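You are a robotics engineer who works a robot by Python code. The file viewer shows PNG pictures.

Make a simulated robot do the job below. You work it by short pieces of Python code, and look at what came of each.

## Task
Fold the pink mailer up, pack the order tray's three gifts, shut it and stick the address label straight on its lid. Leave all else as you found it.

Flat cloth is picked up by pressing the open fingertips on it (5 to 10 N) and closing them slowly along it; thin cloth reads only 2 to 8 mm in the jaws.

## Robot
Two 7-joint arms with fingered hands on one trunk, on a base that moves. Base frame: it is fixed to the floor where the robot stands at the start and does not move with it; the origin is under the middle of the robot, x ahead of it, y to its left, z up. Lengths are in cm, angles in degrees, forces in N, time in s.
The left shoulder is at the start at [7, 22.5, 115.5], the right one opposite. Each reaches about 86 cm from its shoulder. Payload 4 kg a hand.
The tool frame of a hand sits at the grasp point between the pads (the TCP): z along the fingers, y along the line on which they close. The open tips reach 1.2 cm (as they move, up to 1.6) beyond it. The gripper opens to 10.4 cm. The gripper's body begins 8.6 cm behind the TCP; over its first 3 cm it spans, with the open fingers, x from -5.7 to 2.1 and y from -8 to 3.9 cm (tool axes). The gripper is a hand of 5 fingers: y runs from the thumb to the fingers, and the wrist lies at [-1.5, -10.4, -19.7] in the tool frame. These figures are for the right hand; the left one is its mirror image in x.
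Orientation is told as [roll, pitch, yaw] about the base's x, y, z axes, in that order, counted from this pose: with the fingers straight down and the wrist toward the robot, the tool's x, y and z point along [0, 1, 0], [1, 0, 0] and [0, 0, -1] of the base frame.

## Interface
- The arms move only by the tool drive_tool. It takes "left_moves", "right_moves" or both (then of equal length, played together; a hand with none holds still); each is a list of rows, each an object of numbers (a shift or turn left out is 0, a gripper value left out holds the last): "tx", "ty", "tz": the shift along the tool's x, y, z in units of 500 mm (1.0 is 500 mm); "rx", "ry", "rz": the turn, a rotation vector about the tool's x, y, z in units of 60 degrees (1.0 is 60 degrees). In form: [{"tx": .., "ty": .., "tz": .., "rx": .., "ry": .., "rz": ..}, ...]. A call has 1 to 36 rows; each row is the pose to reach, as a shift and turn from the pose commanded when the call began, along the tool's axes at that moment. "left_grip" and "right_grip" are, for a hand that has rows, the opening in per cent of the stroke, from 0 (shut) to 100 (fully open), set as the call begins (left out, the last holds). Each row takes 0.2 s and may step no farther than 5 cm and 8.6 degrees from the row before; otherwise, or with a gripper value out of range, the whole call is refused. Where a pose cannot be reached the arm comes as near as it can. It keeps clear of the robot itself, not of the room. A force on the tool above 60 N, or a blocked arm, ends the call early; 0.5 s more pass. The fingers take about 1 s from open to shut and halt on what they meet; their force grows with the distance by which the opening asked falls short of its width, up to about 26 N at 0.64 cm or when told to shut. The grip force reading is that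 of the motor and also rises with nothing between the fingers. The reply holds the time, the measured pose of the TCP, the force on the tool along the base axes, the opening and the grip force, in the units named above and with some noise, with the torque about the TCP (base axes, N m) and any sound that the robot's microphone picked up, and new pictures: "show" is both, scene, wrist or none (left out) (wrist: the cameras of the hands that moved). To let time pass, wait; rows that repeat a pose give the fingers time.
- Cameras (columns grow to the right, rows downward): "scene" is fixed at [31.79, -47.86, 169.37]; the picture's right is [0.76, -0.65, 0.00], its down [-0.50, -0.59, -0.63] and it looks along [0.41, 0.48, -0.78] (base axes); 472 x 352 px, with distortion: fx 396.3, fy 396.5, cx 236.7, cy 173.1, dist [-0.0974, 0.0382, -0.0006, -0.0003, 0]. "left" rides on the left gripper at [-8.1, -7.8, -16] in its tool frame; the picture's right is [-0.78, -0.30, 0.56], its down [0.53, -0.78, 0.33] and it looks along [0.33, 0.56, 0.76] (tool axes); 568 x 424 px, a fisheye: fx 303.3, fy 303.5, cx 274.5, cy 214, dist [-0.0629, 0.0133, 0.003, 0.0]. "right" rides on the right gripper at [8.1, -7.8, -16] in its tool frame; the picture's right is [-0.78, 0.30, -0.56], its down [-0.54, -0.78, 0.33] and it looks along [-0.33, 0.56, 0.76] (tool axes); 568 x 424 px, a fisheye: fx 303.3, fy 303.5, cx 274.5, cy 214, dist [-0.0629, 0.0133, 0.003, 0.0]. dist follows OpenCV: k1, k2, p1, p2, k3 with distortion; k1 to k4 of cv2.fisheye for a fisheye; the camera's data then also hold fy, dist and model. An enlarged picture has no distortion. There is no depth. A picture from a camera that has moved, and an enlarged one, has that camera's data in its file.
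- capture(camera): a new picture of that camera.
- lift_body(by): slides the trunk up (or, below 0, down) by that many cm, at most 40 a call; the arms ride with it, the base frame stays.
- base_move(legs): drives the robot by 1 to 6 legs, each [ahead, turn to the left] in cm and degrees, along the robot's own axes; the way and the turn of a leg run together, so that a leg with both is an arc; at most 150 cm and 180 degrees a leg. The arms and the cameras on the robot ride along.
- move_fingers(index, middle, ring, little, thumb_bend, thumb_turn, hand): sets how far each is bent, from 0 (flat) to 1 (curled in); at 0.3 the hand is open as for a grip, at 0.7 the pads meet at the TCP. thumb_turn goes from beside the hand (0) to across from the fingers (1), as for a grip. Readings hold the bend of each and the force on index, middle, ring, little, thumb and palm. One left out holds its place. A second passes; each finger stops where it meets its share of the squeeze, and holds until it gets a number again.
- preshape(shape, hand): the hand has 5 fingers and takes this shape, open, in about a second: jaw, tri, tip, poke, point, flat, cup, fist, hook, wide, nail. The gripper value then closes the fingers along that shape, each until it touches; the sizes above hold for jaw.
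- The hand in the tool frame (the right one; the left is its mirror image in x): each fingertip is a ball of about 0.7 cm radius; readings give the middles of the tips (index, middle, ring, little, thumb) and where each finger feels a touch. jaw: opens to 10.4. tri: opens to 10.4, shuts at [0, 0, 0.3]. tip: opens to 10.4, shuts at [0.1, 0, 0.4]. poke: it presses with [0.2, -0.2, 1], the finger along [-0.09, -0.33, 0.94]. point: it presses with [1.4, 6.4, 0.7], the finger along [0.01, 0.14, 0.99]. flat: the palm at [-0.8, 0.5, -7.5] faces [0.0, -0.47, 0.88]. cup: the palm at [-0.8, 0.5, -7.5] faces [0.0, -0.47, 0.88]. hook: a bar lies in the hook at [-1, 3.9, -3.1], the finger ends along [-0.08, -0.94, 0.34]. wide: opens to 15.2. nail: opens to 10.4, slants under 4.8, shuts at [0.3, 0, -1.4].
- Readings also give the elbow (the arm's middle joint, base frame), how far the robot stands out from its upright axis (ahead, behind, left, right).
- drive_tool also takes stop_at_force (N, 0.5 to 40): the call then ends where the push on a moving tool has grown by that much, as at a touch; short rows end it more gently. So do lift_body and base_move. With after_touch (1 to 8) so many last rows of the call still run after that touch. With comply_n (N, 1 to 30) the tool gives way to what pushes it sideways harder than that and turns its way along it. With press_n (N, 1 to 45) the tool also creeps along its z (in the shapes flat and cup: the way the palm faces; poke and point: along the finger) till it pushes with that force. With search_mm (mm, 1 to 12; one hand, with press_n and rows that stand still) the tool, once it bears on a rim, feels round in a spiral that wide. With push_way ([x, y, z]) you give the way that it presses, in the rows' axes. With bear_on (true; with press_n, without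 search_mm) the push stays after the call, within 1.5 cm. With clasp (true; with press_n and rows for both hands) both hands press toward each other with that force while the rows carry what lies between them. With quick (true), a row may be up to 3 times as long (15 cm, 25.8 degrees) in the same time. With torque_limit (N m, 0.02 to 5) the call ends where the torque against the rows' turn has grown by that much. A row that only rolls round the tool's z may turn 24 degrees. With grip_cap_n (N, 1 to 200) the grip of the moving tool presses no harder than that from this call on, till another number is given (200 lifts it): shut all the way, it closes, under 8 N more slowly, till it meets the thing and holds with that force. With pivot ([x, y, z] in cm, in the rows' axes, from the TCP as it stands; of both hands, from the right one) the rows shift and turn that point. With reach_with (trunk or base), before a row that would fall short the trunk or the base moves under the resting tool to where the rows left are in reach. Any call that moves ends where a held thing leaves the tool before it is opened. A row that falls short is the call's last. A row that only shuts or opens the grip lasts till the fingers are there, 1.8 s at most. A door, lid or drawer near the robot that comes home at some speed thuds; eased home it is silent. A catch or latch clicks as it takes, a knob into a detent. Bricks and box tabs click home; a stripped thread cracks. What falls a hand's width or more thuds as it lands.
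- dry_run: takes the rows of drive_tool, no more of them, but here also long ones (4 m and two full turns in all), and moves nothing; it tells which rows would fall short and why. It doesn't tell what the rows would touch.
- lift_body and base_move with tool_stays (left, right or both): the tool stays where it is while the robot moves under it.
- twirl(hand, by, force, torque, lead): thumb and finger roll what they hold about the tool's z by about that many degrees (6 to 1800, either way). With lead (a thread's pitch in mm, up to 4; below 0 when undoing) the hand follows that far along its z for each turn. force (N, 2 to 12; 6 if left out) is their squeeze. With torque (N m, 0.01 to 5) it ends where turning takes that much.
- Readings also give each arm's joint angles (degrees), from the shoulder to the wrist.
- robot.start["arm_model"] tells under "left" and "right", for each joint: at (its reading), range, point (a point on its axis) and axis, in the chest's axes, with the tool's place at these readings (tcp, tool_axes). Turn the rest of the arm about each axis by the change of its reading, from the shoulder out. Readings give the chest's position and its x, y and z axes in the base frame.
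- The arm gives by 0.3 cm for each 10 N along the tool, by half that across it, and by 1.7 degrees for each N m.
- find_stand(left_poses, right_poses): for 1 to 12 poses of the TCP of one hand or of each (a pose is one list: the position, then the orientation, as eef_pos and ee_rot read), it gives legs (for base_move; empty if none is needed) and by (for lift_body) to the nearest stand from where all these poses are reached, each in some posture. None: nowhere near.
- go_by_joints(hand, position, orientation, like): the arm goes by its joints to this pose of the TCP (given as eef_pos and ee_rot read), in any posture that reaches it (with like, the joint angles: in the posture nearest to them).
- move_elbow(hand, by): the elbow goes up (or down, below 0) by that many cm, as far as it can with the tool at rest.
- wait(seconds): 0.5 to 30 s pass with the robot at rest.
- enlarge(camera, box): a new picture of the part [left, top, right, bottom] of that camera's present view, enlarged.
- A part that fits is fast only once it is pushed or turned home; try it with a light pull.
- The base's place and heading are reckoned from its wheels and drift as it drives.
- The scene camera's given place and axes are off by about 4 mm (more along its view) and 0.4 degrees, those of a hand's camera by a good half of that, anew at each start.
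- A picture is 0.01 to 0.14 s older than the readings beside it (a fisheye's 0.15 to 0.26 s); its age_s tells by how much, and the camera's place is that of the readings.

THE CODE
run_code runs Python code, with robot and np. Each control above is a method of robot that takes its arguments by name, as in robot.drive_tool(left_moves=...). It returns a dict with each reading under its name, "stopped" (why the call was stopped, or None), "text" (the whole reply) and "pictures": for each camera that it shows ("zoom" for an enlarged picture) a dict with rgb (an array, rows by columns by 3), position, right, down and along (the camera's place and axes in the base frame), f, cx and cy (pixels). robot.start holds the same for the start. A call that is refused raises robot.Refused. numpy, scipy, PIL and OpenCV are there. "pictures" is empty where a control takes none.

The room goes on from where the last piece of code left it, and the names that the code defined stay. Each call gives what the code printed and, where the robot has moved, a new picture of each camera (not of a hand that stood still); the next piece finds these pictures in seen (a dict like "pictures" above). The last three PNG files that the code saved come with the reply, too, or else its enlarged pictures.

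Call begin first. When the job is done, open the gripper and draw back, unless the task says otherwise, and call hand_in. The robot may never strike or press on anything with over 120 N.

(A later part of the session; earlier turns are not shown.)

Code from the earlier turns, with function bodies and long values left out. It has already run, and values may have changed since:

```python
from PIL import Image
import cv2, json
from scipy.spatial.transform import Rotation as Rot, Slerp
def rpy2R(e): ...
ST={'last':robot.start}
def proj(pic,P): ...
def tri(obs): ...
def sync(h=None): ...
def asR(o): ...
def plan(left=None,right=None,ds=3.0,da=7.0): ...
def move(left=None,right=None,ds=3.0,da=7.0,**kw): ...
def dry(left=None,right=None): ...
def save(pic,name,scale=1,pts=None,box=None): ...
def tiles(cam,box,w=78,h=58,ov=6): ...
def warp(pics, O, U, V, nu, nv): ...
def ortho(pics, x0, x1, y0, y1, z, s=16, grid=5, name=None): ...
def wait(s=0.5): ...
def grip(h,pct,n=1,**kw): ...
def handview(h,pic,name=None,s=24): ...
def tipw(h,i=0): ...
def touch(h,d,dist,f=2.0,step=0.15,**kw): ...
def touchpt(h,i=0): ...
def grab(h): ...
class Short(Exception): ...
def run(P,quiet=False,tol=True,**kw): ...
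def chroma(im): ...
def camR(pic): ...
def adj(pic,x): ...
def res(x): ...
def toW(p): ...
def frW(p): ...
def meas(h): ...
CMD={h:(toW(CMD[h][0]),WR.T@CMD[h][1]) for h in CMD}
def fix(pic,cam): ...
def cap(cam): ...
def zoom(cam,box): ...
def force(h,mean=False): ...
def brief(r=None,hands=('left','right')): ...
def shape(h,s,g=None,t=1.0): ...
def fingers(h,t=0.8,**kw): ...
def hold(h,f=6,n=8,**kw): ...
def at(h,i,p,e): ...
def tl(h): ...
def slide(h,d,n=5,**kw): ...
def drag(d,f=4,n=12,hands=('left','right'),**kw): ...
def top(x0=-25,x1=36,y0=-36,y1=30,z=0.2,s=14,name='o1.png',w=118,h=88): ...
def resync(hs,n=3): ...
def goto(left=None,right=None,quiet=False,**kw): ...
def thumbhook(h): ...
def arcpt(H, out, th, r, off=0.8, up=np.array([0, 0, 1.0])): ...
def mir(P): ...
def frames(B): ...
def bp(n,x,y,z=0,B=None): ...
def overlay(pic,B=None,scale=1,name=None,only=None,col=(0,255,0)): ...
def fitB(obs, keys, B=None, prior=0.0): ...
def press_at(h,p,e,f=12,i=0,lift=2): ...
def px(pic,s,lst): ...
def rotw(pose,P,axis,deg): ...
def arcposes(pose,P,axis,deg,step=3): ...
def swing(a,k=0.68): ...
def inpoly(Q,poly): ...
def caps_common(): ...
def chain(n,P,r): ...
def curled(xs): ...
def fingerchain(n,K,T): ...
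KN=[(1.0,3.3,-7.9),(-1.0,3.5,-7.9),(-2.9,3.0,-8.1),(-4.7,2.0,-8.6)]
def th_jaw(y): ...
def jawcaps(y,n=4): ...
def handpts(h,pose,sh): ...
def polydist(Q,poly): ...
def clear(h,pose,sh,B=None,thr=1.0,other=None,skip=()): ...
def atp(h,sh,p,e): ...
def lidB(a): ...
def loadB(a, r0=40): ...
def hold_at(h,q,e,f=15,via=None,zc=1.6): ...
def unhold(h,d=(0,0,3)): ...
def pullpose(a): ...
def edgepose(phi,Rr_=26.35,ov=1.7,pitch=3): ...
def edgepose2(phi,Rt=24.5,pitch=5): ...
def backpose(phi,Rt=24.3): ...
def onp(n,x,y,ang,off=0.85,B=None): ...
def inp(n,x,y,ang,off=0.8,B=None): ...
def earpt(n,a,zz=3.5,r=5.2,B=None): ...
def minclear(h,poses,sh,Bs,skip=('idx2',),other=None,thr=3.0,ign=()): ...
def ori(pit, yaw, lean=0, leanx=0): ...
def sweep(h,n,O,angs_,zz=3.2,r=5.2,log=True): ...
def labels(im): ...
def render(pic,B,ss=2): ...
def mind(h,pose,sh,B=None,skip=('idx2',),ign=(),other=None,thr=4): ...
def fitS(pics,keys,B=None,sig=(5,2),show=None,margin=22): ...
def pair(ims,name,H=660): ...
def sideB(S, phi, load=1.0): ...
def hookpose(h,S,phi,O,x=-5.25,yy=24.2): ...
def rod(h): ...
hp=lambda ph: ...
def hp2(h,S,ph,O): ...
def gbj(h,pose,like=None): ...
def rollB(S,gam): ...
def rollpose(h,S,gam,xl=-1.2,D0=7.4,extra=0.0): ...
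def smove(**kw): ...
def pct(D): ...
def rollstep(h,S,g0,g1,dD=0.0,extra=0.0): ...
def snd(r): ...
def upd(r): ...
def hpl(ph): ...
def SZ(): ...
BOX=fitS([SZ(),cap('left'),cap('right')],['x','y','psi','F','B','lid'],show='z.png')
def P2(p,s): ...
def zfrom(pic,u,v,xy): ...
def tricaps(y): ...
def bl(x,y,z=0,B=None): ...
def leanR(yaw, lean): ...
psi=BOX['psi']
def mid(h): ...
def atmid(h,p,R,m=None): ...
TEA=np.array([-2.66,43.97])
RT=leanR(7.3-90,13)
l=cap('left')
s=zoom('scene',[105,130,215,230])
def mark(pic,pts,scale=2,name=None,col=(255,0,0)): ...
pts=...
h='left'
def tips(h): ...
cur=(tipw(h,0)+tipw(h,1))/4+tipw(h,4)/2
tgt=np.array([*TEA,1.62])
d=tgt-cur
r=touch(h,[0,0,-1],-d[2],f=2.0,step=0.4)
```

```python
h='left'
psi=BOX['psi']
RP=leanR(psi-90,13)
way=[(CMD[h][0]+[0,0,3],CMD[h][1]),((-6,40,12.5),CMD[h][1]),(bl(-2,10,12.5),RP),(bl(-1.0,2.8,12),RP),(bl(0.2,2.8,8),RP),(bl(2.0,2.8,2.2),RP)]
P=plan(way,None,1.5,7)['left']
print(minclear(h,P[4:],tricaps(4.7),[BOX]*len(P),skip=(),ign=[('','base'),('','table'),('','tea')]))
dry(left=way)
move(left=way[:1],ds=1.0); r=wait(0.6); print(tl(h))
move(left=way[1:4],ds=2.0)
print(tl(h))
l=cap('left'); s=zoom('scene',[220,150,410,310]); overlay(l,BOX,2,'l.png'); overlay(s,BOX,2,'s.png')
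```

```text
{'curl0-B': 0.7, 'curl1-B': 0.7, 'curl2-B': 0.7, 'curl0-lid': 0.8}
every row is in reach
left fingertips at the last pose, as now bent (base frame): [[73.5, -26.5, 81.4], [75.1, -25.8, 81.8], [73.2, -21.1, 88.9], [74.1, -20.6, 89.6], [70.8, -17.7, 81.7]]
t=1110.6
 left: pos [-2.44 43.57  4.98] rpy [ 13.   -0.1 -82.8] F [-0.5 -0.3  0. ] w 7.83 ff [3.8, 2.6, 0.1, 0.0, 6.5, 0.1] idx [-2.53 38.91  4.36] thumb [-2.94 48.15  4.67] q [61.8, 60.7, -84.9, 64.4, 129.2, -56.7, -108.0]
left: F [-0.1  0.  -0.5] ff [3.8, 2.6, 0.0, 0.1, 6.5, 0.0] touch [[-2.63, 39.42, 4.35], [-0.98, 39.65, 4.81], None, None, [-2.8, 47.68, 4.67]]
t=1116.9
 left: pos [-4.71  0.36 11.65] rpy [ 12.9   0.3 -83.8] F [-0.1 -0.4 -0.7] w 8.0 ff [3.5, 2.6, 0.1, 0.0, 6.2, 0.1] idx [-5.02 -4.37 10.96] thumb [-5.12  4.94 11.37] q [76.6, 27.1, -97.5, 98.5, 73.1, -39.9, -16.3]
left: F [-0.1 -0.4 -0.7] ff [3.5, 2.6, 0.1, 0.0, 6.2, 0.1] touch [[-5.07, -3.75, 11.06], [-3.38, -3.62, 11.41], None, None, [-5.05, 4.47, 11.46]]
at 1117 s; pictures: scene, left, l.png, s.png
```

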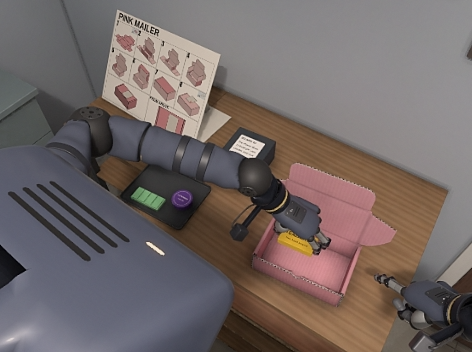

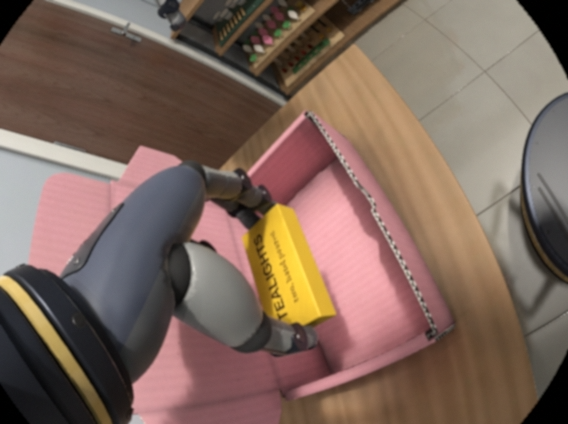

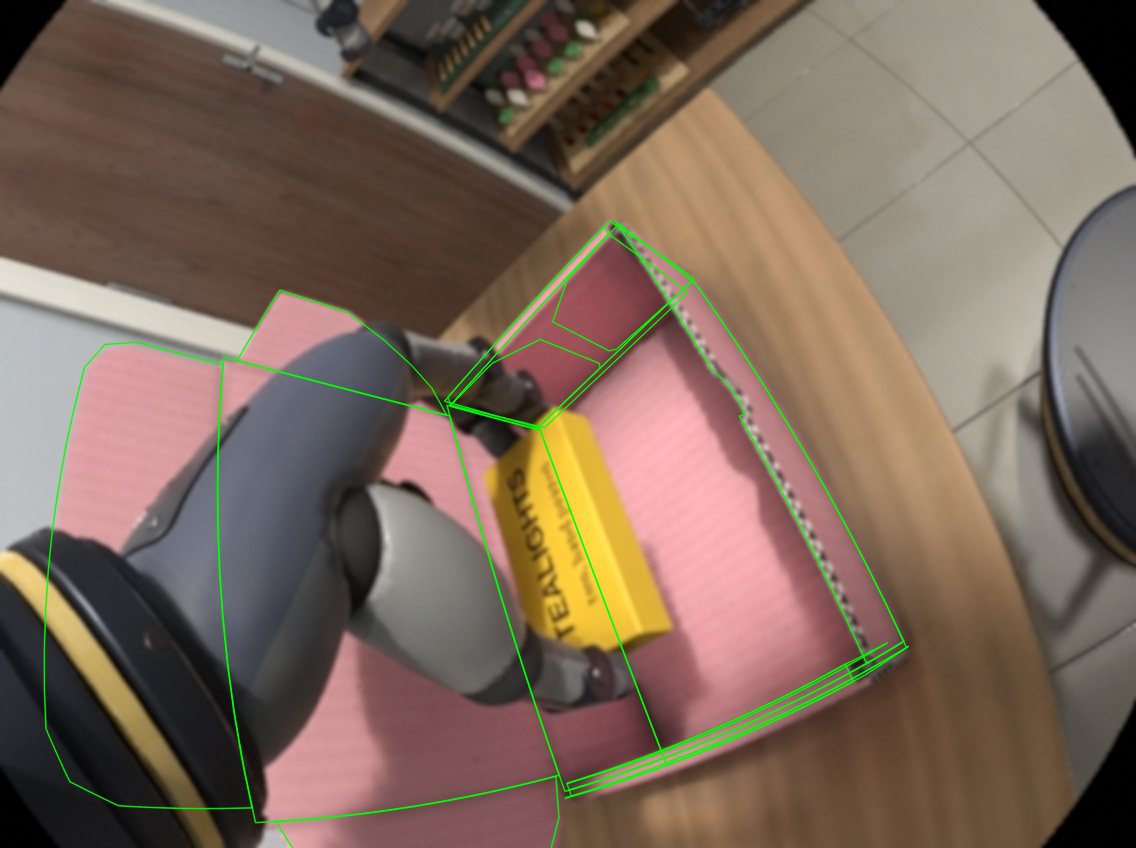

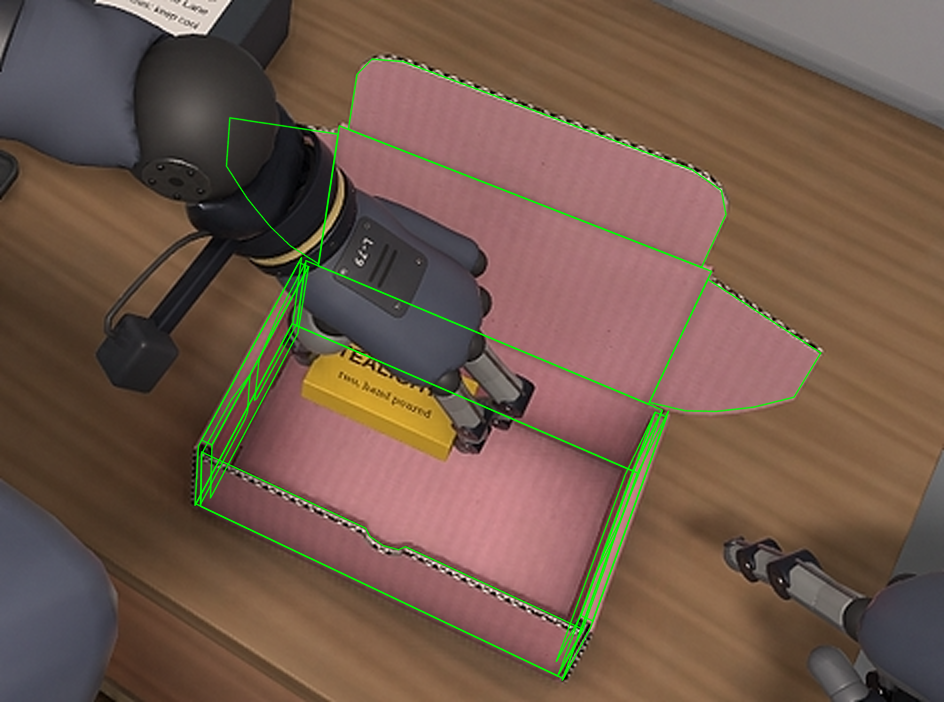

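```python
h='left'
resync([h])
r=move(left=[way[4],(bl(2.0,2.8,2.6),RP)],ds=0.6,stop_at_force=2.5); print(r['stopped'])
if not r['stopped']:
    r=touch(h,[0,0,-1],1.3,f=1.5,step=0.12); print(r['stopped'],tips(h),tl(h))
    l=cap('left'); overlay(l,BOX,2,'l.png')
```

```text
t=1122.6
 left: pos [-1.68  0.62  2.69] rpy [ 13.   -0.3 -83.7] F [-0.2 -0.3 -0.8] w 8.0 ff [3.5, 2.6, 0.1, 0.0, 6.1, 0.0] idx [-1.98 -4.11  2.04] thumb [-2.1   5.2   2.37] q [68.4, 22.1, -99.9, 82.6, 77.6, -31.4, -30.1]
None
  >> stopped in row 9 (left hand): the force on the tool changed by as much as was asked; the commanded pose now lies on the row's line, as far along as the tool got
t=1125.0 STOPPED
 left: pos [-1.74  0.64  1.9 ] rpy [ 13.   -0.3 -83.8] F [ 0.8 -0.3 -0.9] w 7.74 ff [3.6, 2.4, 0.0, 0.0, 6.0, 0.1] idx [-2.05 -4.09  1.25] thumb [-2.25  5.22  1.59] q [67.5, 21.8, -99.9, 81.6, 77.5, -30.8, -30.9]
stopped in row 9 (left hand): the force on the tool changed by as much as was asked; the commanded pose now lies on the row's line, as far along as the tool got [[-2.05, -4.09, 1.25], [-0.47, -3.84, 1.76], [-2.25, 5.22, 1.59]] left: F [ 0.8 -0.3 -0.9] ff [3.6, 2.4, 0.0, 0.0, 6.0, 0.1] touch [[-2.01, -3.53, 1.3], [-0.47, -3.38, 1.71], None, None, [-2.18, 4.72, 1.6]]
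at 1125 s; pictures: scene, left, l.png
```

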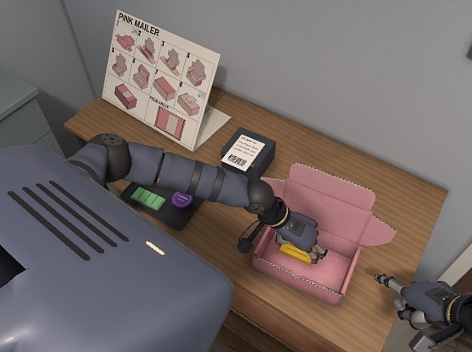

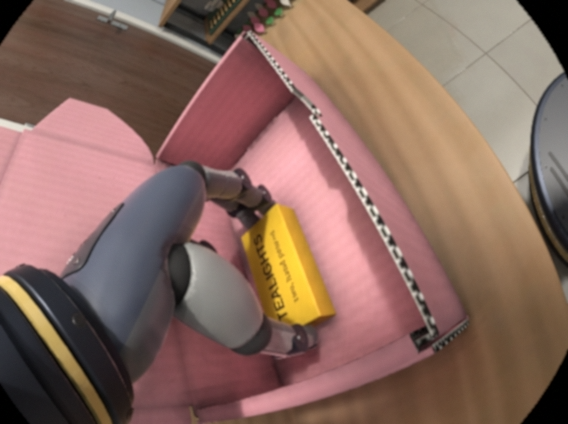

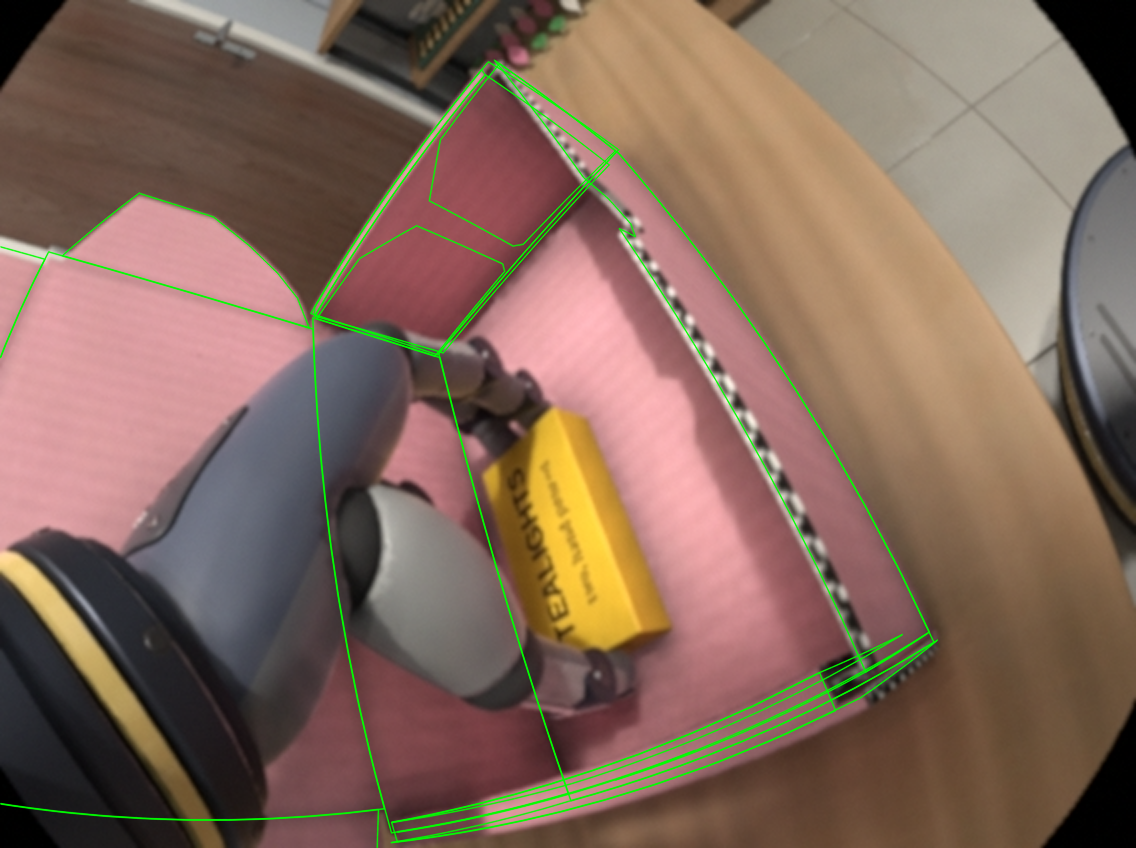

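```python
h='left'
slide(h,[0,0,-0.15],2); wait(0.5); print(tl(h))
grip(h,84,n=4); print(tl(h))
move(left=[(bl(1.2,2.8,5),RP),(bl(0.0,2.8,8),RP),(bl(-1.5,2.8,12.5),RP)],ds=1.0)
s=zoom('scene',[220,150,410,310]); overlay(s,BOX,2,'s.png')
grip(h,91,n=2)
MEL=np.array([-10.28,42.28]); RM=leanR(5.6-90,0)
goto(left=[(bl(-3,10,12.5),RP),((-9,38,12),RM),atmid(h,[*MEL,4.0],RM)])
print(tips(h))
l=cap('left'); s=zoom('scene',[105,130,215,230])
pts=[(-8.79,46.87,1.2),(-7.9,38.05,1.2),(-11.8,37.65,1.2),(-12.62,46.57,1.2),(-5.6,34,2.1)]+[tipw(h,i) for i in (0,1,4)]
mark(l,pts,2,'l.png'); mark(s,pts,2,'s2.png')
```

```text
left: F [0.4 0.5 1.8] ff [3.4, 2.5, 0.0, 0.1, 6.3, 0.1] touch [[-2.0, -3.66, 1.29], [-0.4, -3.29, 1.76], None, None, [-2.32, 4.67, 1.46]]
left: F [-0.1  0.   0.5] ff [0.1, 0.0, 0.0, 0.0, 0.0, 0.0] touch [None, None, None, None, None]
t=1131.2
 left: pos [-5.04  0.29 12.72] rpy [ 12.7   0.1 -83.3] F [ 0.3  0.6 -1.2] w 8.79 ff [0.0, 0.0, 0.0, 0.0, 0.2, 0.0] idx [-5.19 -4.86 12.14] thumb [-5.54  5.35 12.44] q [77.0, 27.6, -96.7, 100.4, 71.9, -41.2, -14.1]
t=1137.7
 left: pos [-10.29  42.17   4.42] rpy [ -0.1   0.  -84.3] F [ 0.4  0.5 -0.1] w 9.49 ff [0.0, 0.1, 0.0, 0.0, 0.0, 0.0] idx [-10.64  36.57   4.07] thumb [-10.86  47.56   4.11] q [63.7, 66.4, -90.6, 74.3, 127.9, -62.5, -98.4]
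[[-10.64, 36.57, 4.07], [-9.0, 36.82, 4.0], [-10.86, 47.56, 4.11]]
at 1138 s; pictures: scene, left, s.png, l.png, s2.png
```

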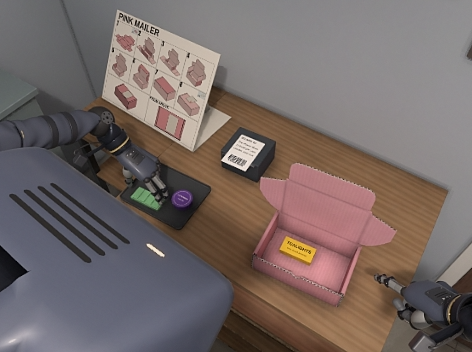

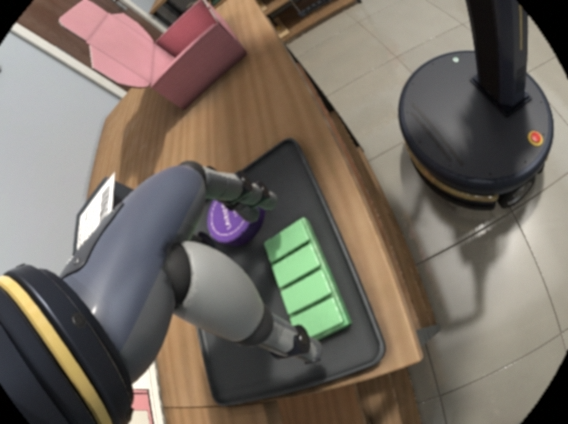

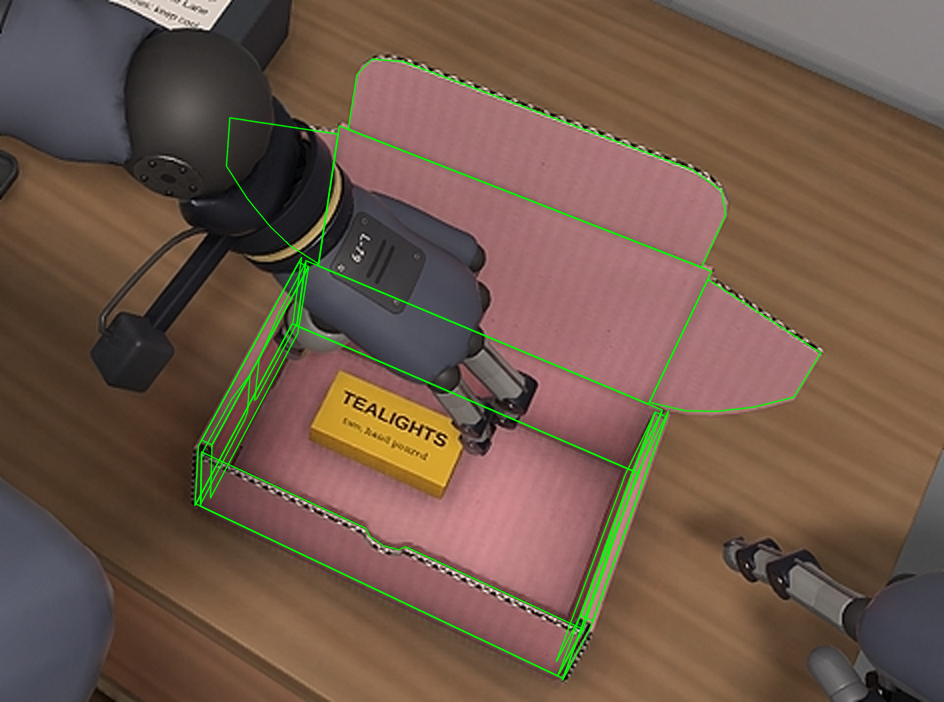

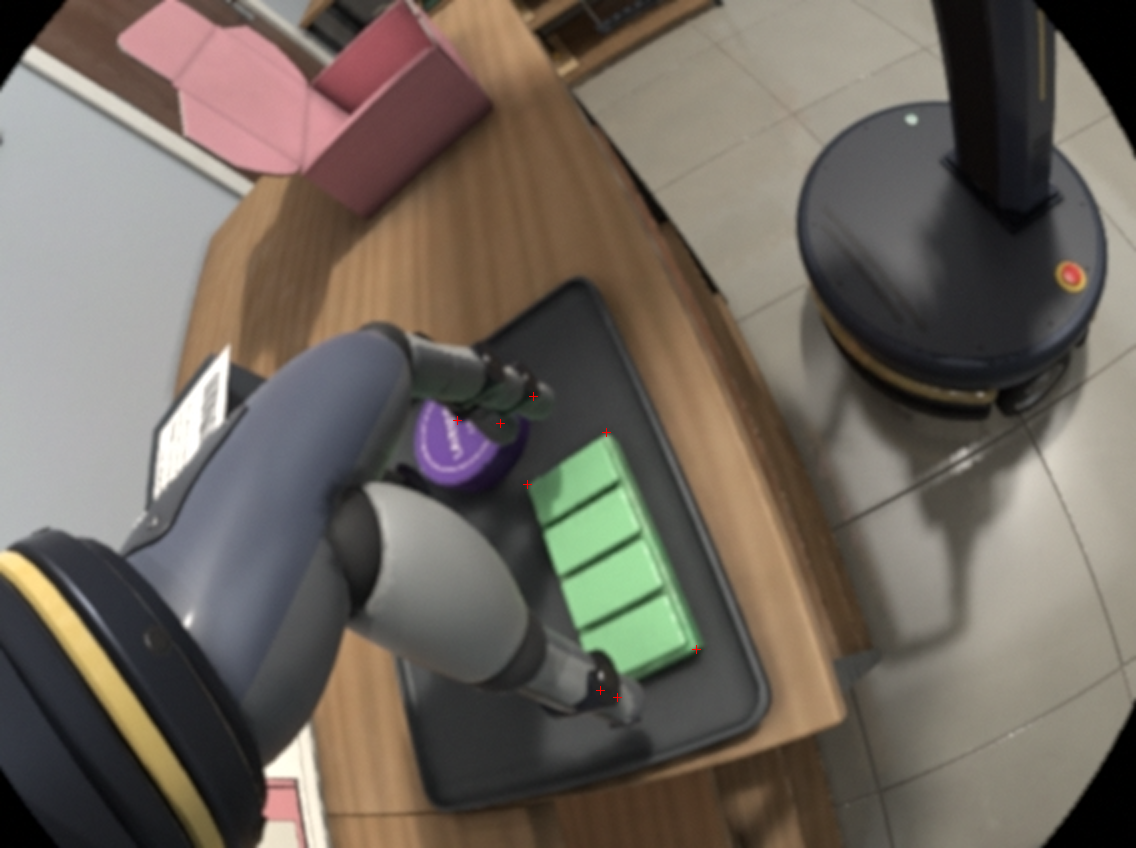

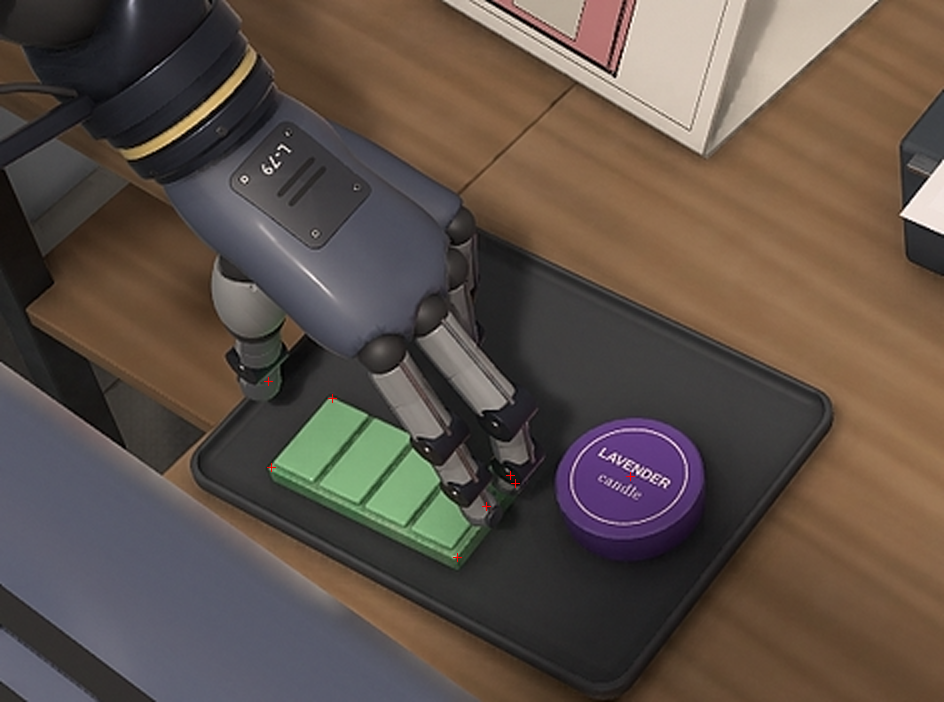

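```python
h='left'
grip(h,95,n=3); slide(h,[0,0.15,0],1); print(tips(h))
slide(h,[0,0,-2.0],3)
r=touch(h,[0,0,-1],1.3,f=1.5,step=0.12); print(r['stopped'],tips(h),tl(h)); wait(0.5); print(tl(h))
```

```text
[[-10.58, 36.78, 4.03], [-8.88, 36.98, 3.92], [-10.83, 48.0, 4.14]]
  >> stopped in row 9 (left hand): the force on the tool changed by as much as was asked; the commanded pose now lies on the row's line, as far along as the tool got
t=1142.2 STOPPED
 left: pos [-10.39  42.45   1.58] rpy [ -0.1  -0.1 -84.3] F [-0.6 -0.2  1.2] w 9.76 ff [0.1, 0.2, 0.1, 0.0, 0.0, 0.0] idx [-10.74  36.85   1.24] thumb [-10.99  48.07   1.33] q [60.1, 63.6, -90.7, 69.6, 129.6, -60.8, -102.8]
stopped in row 9 (left hand): the force on the tool changed by as much as was asked; the commanded pose now lies on the row's line, as far along as the tool got [[-10.74, 36.85, 1.24], [-8.96, 36.86, 1.22], [-10.99, 48.07, 1.33]] left: F [-0.6 -0.2  1.2] ff [0.1, 0.2, 0.1, 0.0, 0.0, 0.0] touch [None, None, None, None, None]
left: F [-0.1 -0.4  0.4] ff [0.1, 0.2, 0.0, 0.0, 0.0, 0.0] touch [None, None, None, None, None]
at 1143 s; pictures: scene, left
```

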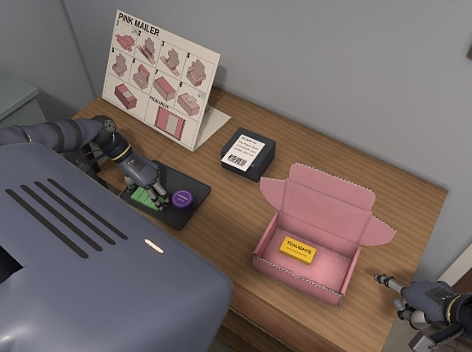

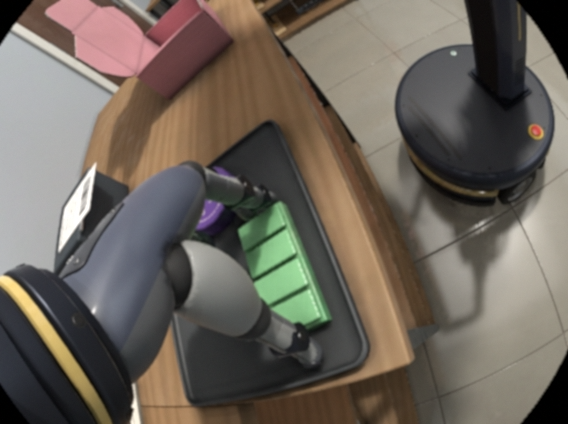

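```python
h='left'
slide(h,[0,-0.1,-0.1],1); wait(0.5); print(tips(h),tl(h))
grip(h,0,n=6,grip_cap_n=7); wait(0.5); print(tips(h),tl(h),ST['last']['left_gripper_width'])
z0=meas(h)[0][2]
slide(h,[0.3,0,2.0],4); wait(0.5); print(z0,tips(h),tl(h),ST['last']['left_gripper_width'])
s=zoom('scene',[105,130,215,230]); save(s,'s.png',2)
```

```text
[[-10.7, 36.8, 1.24], [-8.91, 36.91, 1.19], [-10.93, 48.03, 1.31]] left: F [-0.6  0.2  1.7] ff [0.1, 1.9, 0.1, 0.0, 0.0, 0.0] touch [None, [-8.65, 36.75, 0.42], None, None, None]
[[-10.76, 37.04, 1.11], [-8.99, 37.39, 1.21], [-10.84, 47.29, 1.26]] left: F [0.  0.4 2.2] ff [1.5, 6.1, 0.0, 0.1, 6.4, 0.0] touch [[-10.74, 37.66, 1.28], [-8.92, 37.67, 1.11], None, None, [-10.74, 46.76, 1.27]] 8.84
1.5900000000000032 [[-10.41, 37.14, 2.84], [-8.64, 37.49, 2.94], [-10.49, 47.39, 3.03]] left: F [-0.1 -0.  -0.2] ff [1.4, 4.8, 0.1, 0.0, 6.4, 0.0] touch [[-10.46, 37.89, 3.01], [-8.61, 37.9, 2.94], None, None, [-10.36, 46.81, 2.99]] 8.84
at 1148 s; pictures: scene, left, s.png
```

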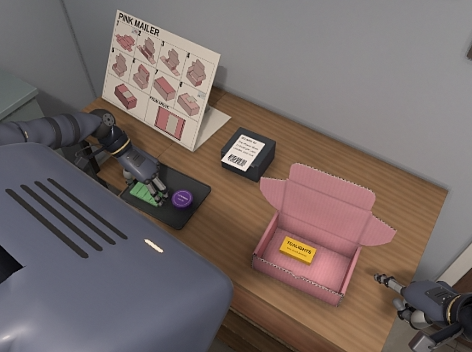

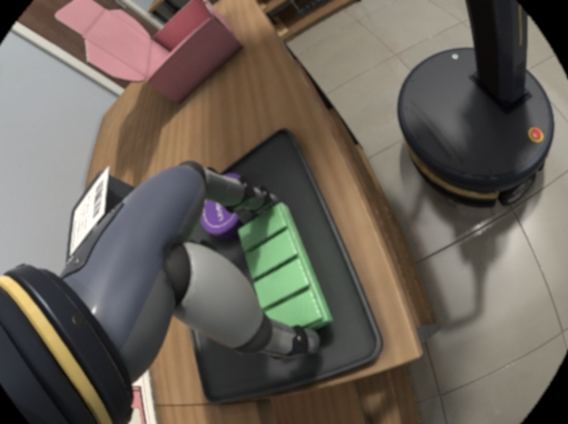

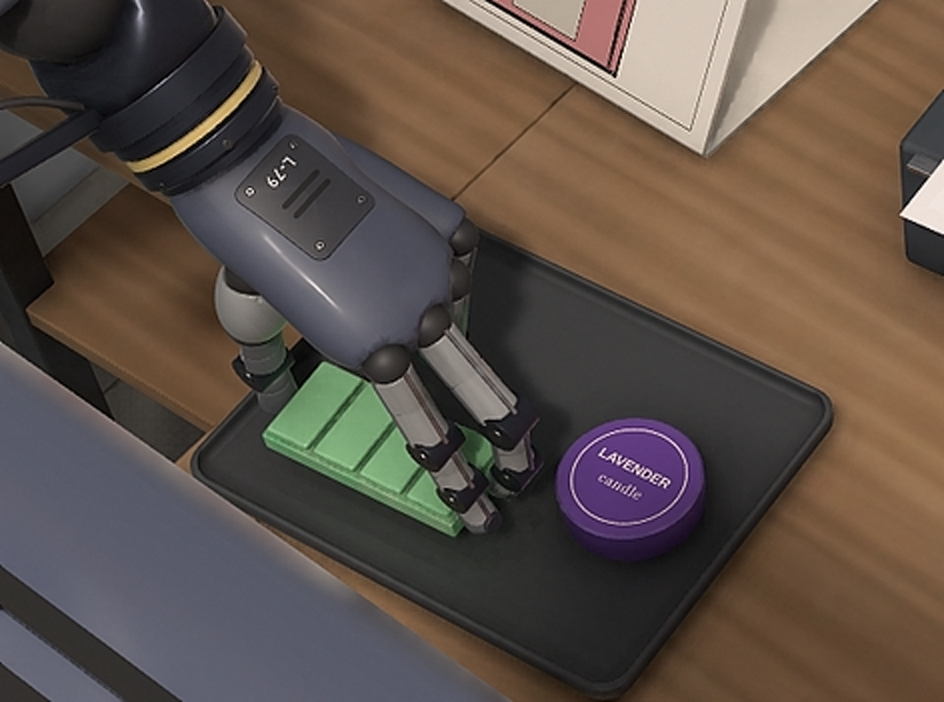

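```python
h='left'
RP=leanR(psi-90,0)
way=[((-10,42,12.5),CMD[h][1]),(bl(-3,10,12.5),RP),(bl(-2.2,2.6,12),RP),(bl(-2.25,2.6,3.2),RP)]
P=plan(way,None,1.5,7)['left']
print(minclear(h,P[4:],tricaps(5.6),[BOX]*len(P),skip=(),ign=[('','base'),('','table'),('','tea'),('','melts')]))
move(left=way[:3],ds=1.6,quiet=True); resync([h]); print(tl(h))
r=move(left=[way[2],way[3]],ds=0.6,stop_at_force=3); print(r['stopped'],tips(h))
l=cap('left'); s=zoom('scene',[220,150,410,310]); overlay(l,BOX,2,'l.png'); overlay(s,BOX,2,'s.png')
```

```text
{'thumb2-Ls': 1.2, 'thumb2-Li': 1.2, 'thumb1-Li': 1.3, 'thumb1-Ls': 1.4}
left: F [ 0.1  0.3 -0.4] ff [1.3, 4.9, 0.0, 0.0, 6.0, 0.1] touch [[-6.24, -4.57, 11.48], [-4.42, -4.36, 11.47], None, None, [-6.38, 4.42, 11.52]]
t=1160.4
 left: pos [-5.69  0.05  3.13] rpy [ -0.2   0.3 -83.8] F [ 0.6  0.4 -0.8] w 8.91 ff [2.2, 4.3, 0.0, 0.0, 6.7, 0.0] idx [-5.9  -5.22  2.59] thumb [-6.21  4.94  2.9 ] q [68.5, 21.5, -99.2, 81.6, 93.4, -38.3, -35.3]
None [[-5.9, -5.22, 2.59], [-4.31, -4.95, 2.7], [-6.21, 4.94, 2.9]]
at 1160 s; pictures: scene, left, l.png, s.png
```

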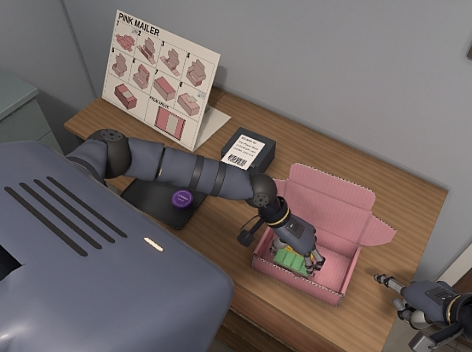

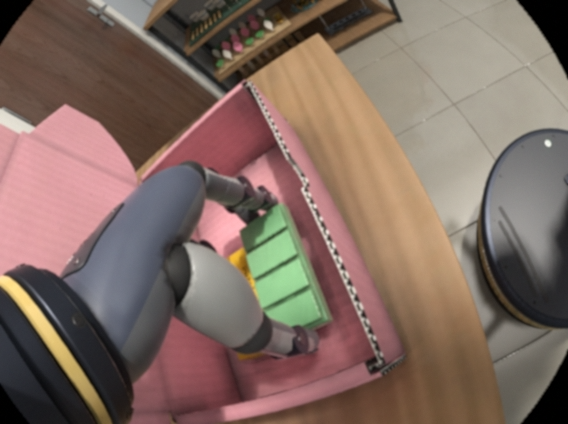

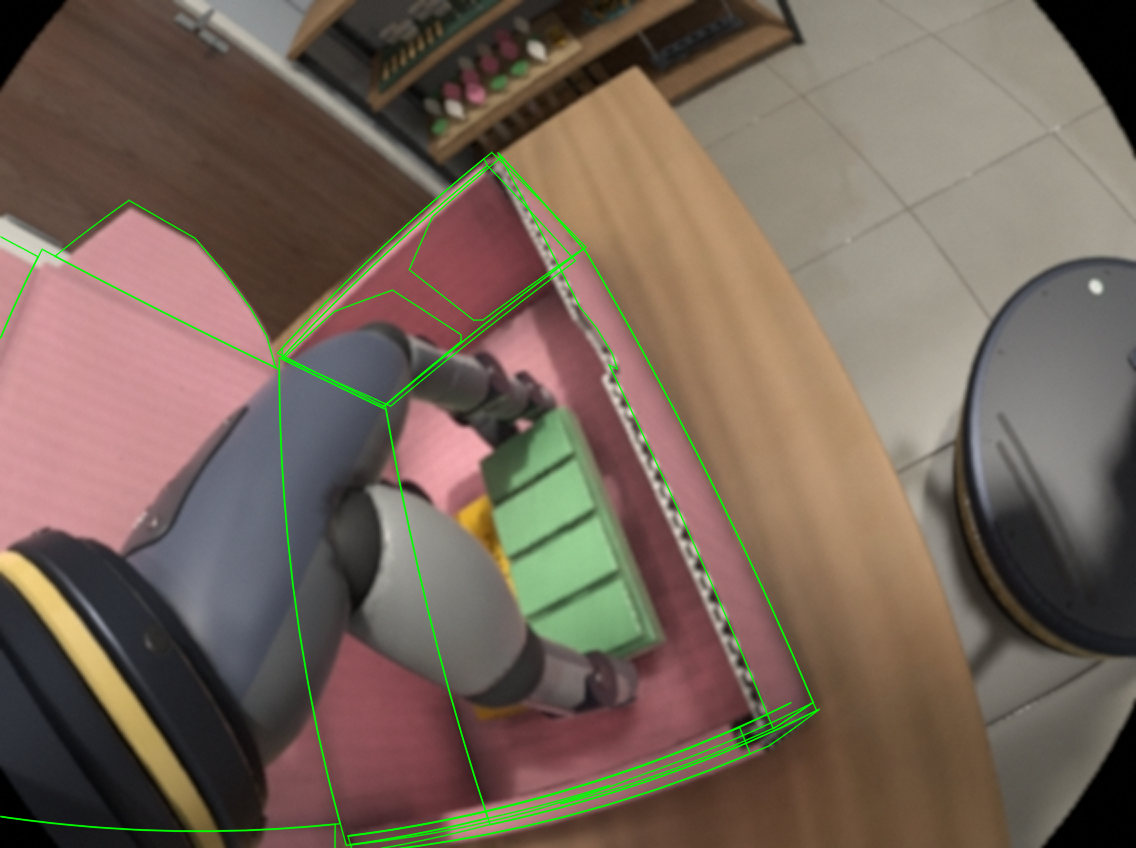

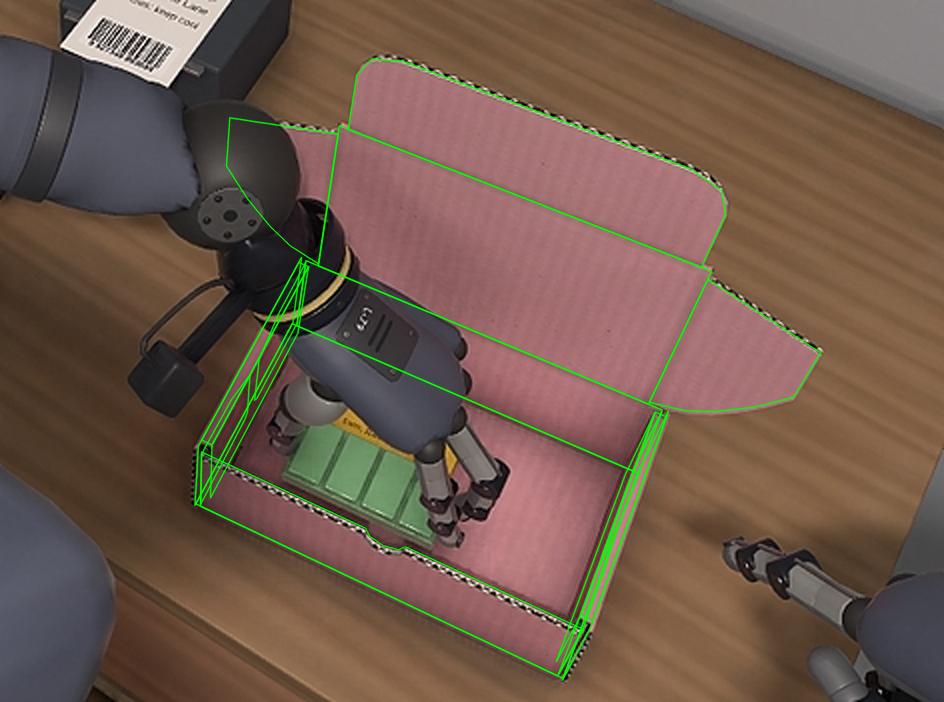

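```python
h='left'
ex=bl(1,0)-bl(0,0); ey=bl(0,1)-bl(0,0)
slide(h,-0.65*ex+0.2*ey,2); wait(0.5)
r=touch(h,[0,0,-1],1.45,f=2,step=0.2); print(r['stopped'],tips(h),tl(h))
r=touch(h,ex,0.9,f=2.5,step=0.15); print(r['stopped'],tips(h),tl(h))
r=touch(h,[0,0,-1],0.6,f=1.5,step=0.1); wait(0.5); print(r['stopped'],tips(h),tl(h))
l=cap('left'); overlay(l,BOX,2,'l.png')
```

```text
t=1163.6
 left: pos [-6.46  0.21  1.68] rpy [ -0.3   0.4 -83.7] F [-0.1  0.4 -0.1] w 8.92 ff [2.4, 4.3, 0.0, 0.0, 6.6, 0.0] idx [-6.67 -5.06  1.13] thumb [-6.99  5.1   1.45] q [66.8, 21.7, -99.6, 81.6, 92.1, -37.1, -35.4]
None [[-6.67, -5.06, 1.13], [-5.08, -4.78, 1.24], [-6.99, 5.1, 1.45]] left: F [-0.1  0.4 -0.1] ff [2.4, 4.3, 0.0, 0.0, 6.6, 0.0] touch [[-6.74, -4.39, 1.31], [-5.1, -4.25, 1.15], None, None, [-6.92, 4.6, 1.43]]
t=1165.1
 left: pos [-5.65  0.36  1.84] rpy [ -0.1   0.3 -83.7] F [ 0.2 -0.2  0.6] w 8.92 ff [2.4, 4.3, 0.0, 0.0, 6.6, 0.1] idx [-5.86 -4.92  1.29] thumb [-6.18  5.24  1.61] q [66.7, 21.2, -98.7, 79.8, 93.4, -37.9, -37.5]
None [[-5.86, -4.92, 1.29], [-4.27, -4.64, 1.41], [-6.18, 5.24, 1.61]] left: F [ 0.2 -0.2  0.6] ff [2.4, 4.3, 0.0, 0.0, 6.6, 0.1] touch [[-5.97, -4.29, 1.46], [-4.19, -4.14, 1.48], None, None, [-6.12, 4.72, 1.55]]
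  >> stopped in row 3 (left hand): the force on the tool changed by as much as was asked; the commanded pose now lies on the row's line, as far along as the tool got
t=1166.3 STOPPED
 left: pos [-5.62  0.33  1.79] rpy [ -0.1   0.2 -83.7] F [ 0.4 -1.5  1.6] w 8.92 ff [3.5, 4.1, 0.0, 0.1, 6.9, 0.1] idx [-5.97 -4.9   1.3 ] thumb [-6.01  5.3   1.6 ] q [66.5, 21.2, -98.5, 79.6, 93.6, -38.0, -37.8]
stopped in row 3 (left hand): the force on the tool changed by as much as was asked; the commanded pose now lies on the row's line, as far along as the tool got [[-5.97, -4.89, 1.31], [-4.23, -4.65, 1.38], [-6.32, 5.25, 1.46]] left: F [ 0.1 -0.   1.1] ff [3.9, 3.9, 0.1, 0.0, 7.4, 0.0] touch [[-6.01, -4.26, 1.39], [-4.24, -4.12, 1.31], None, None, [-6.19, 4.7, 1.66]]
at 1167 s; pictures: scene, left, l.png
```

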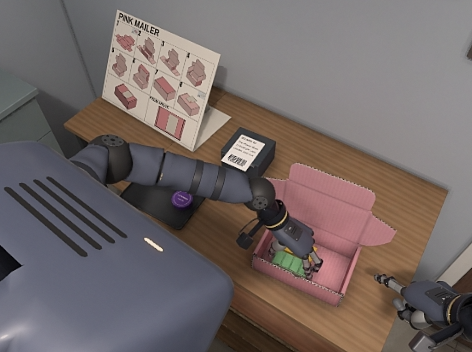

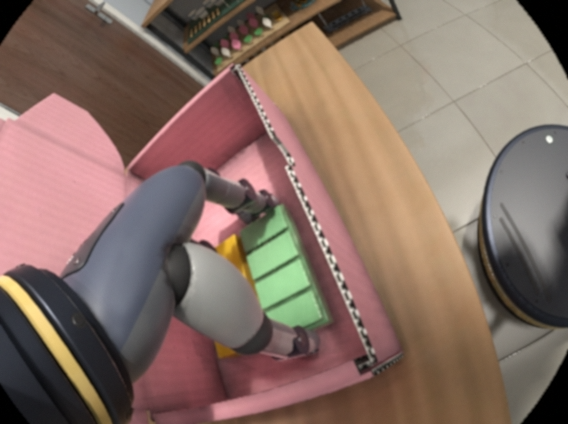

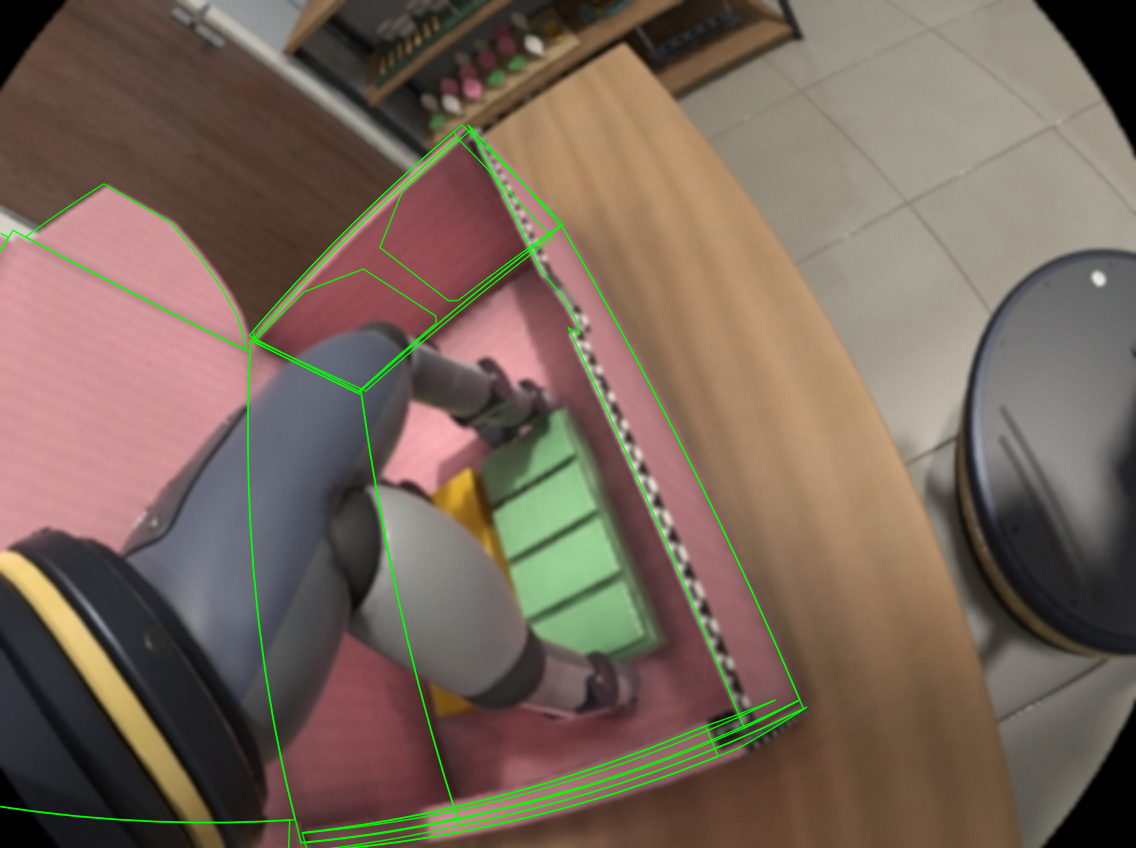

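```python
h='left'
grip(h,92,n=4); print(tl(h))
move(left=[(CMD[h][0]+[0,0,11],CMD[h][1])],ds=1.2)
grip(h,56,n=2)
CAN=np.array([-5.6,34.0]); RC=leanR(psi-15,0)
goto(left=[(bl(-4,10,13),rpy2R([0,0,-70])),((-7,28,12),rpy2R([0,0,-25])),atmid(h,[*CAN,4.5],RC)])
print(tips(h))
l=cap('left'); s=zoom('scene',[105,130,215,230])
pts=[(-5.6,34,2.1)]+[tipw(h,i) for i in (0,1,4)]
mark(l,pts,2,'l.png'); mark(s,pts,2,'s2.png')
s=zoom('scene',[220,150,410,310]); overlay(s,BOX,2,'s.png')
```

```text
left: F [-0.1 -0.1  0.2] ff [0.1, 0.0, 0.1, 0.0, 0.0, 0.0] touch [None, None, None, None, None]
t=1171.0
 left: pos [-5.73  0.42 12.61] rpy [ -0.1   0.2 -83.7] F [ 0.3 -0.7  0.8] w 9.57 ff [0.0, 0.0, 0.0, 0.0, 0.1, 0.0] idx [-5.94 -4.7  12.15] thumb [-6.41  5.98 12.29] q [77.3, 25.7, -95.4, 91.5, 94.6, -45.6, -27.6]
t=1178.0
 left: pos [-5.54 34.01  4.91] rpy [ 0.1  0.1 -8.4] F [-1.3 -0.1  0.1] w 5.8 ff [0.0, 0.1, 0.1, 0.0, 0.0, 0.0] idx [-2.02 32.54  4.48] thumb [-9.22 34.47  4.61] q [61.6, 66.7, -93.6, 105.3, 37.9, -36.7, 52.9]
[[-2.02, 32.54, 4.48], [-1.9, 34.43, 4.54], [-9.22, 34.47, 4.61]]
at 1178 s; pictures: scene, left, l.png, s2.png, s.png
```

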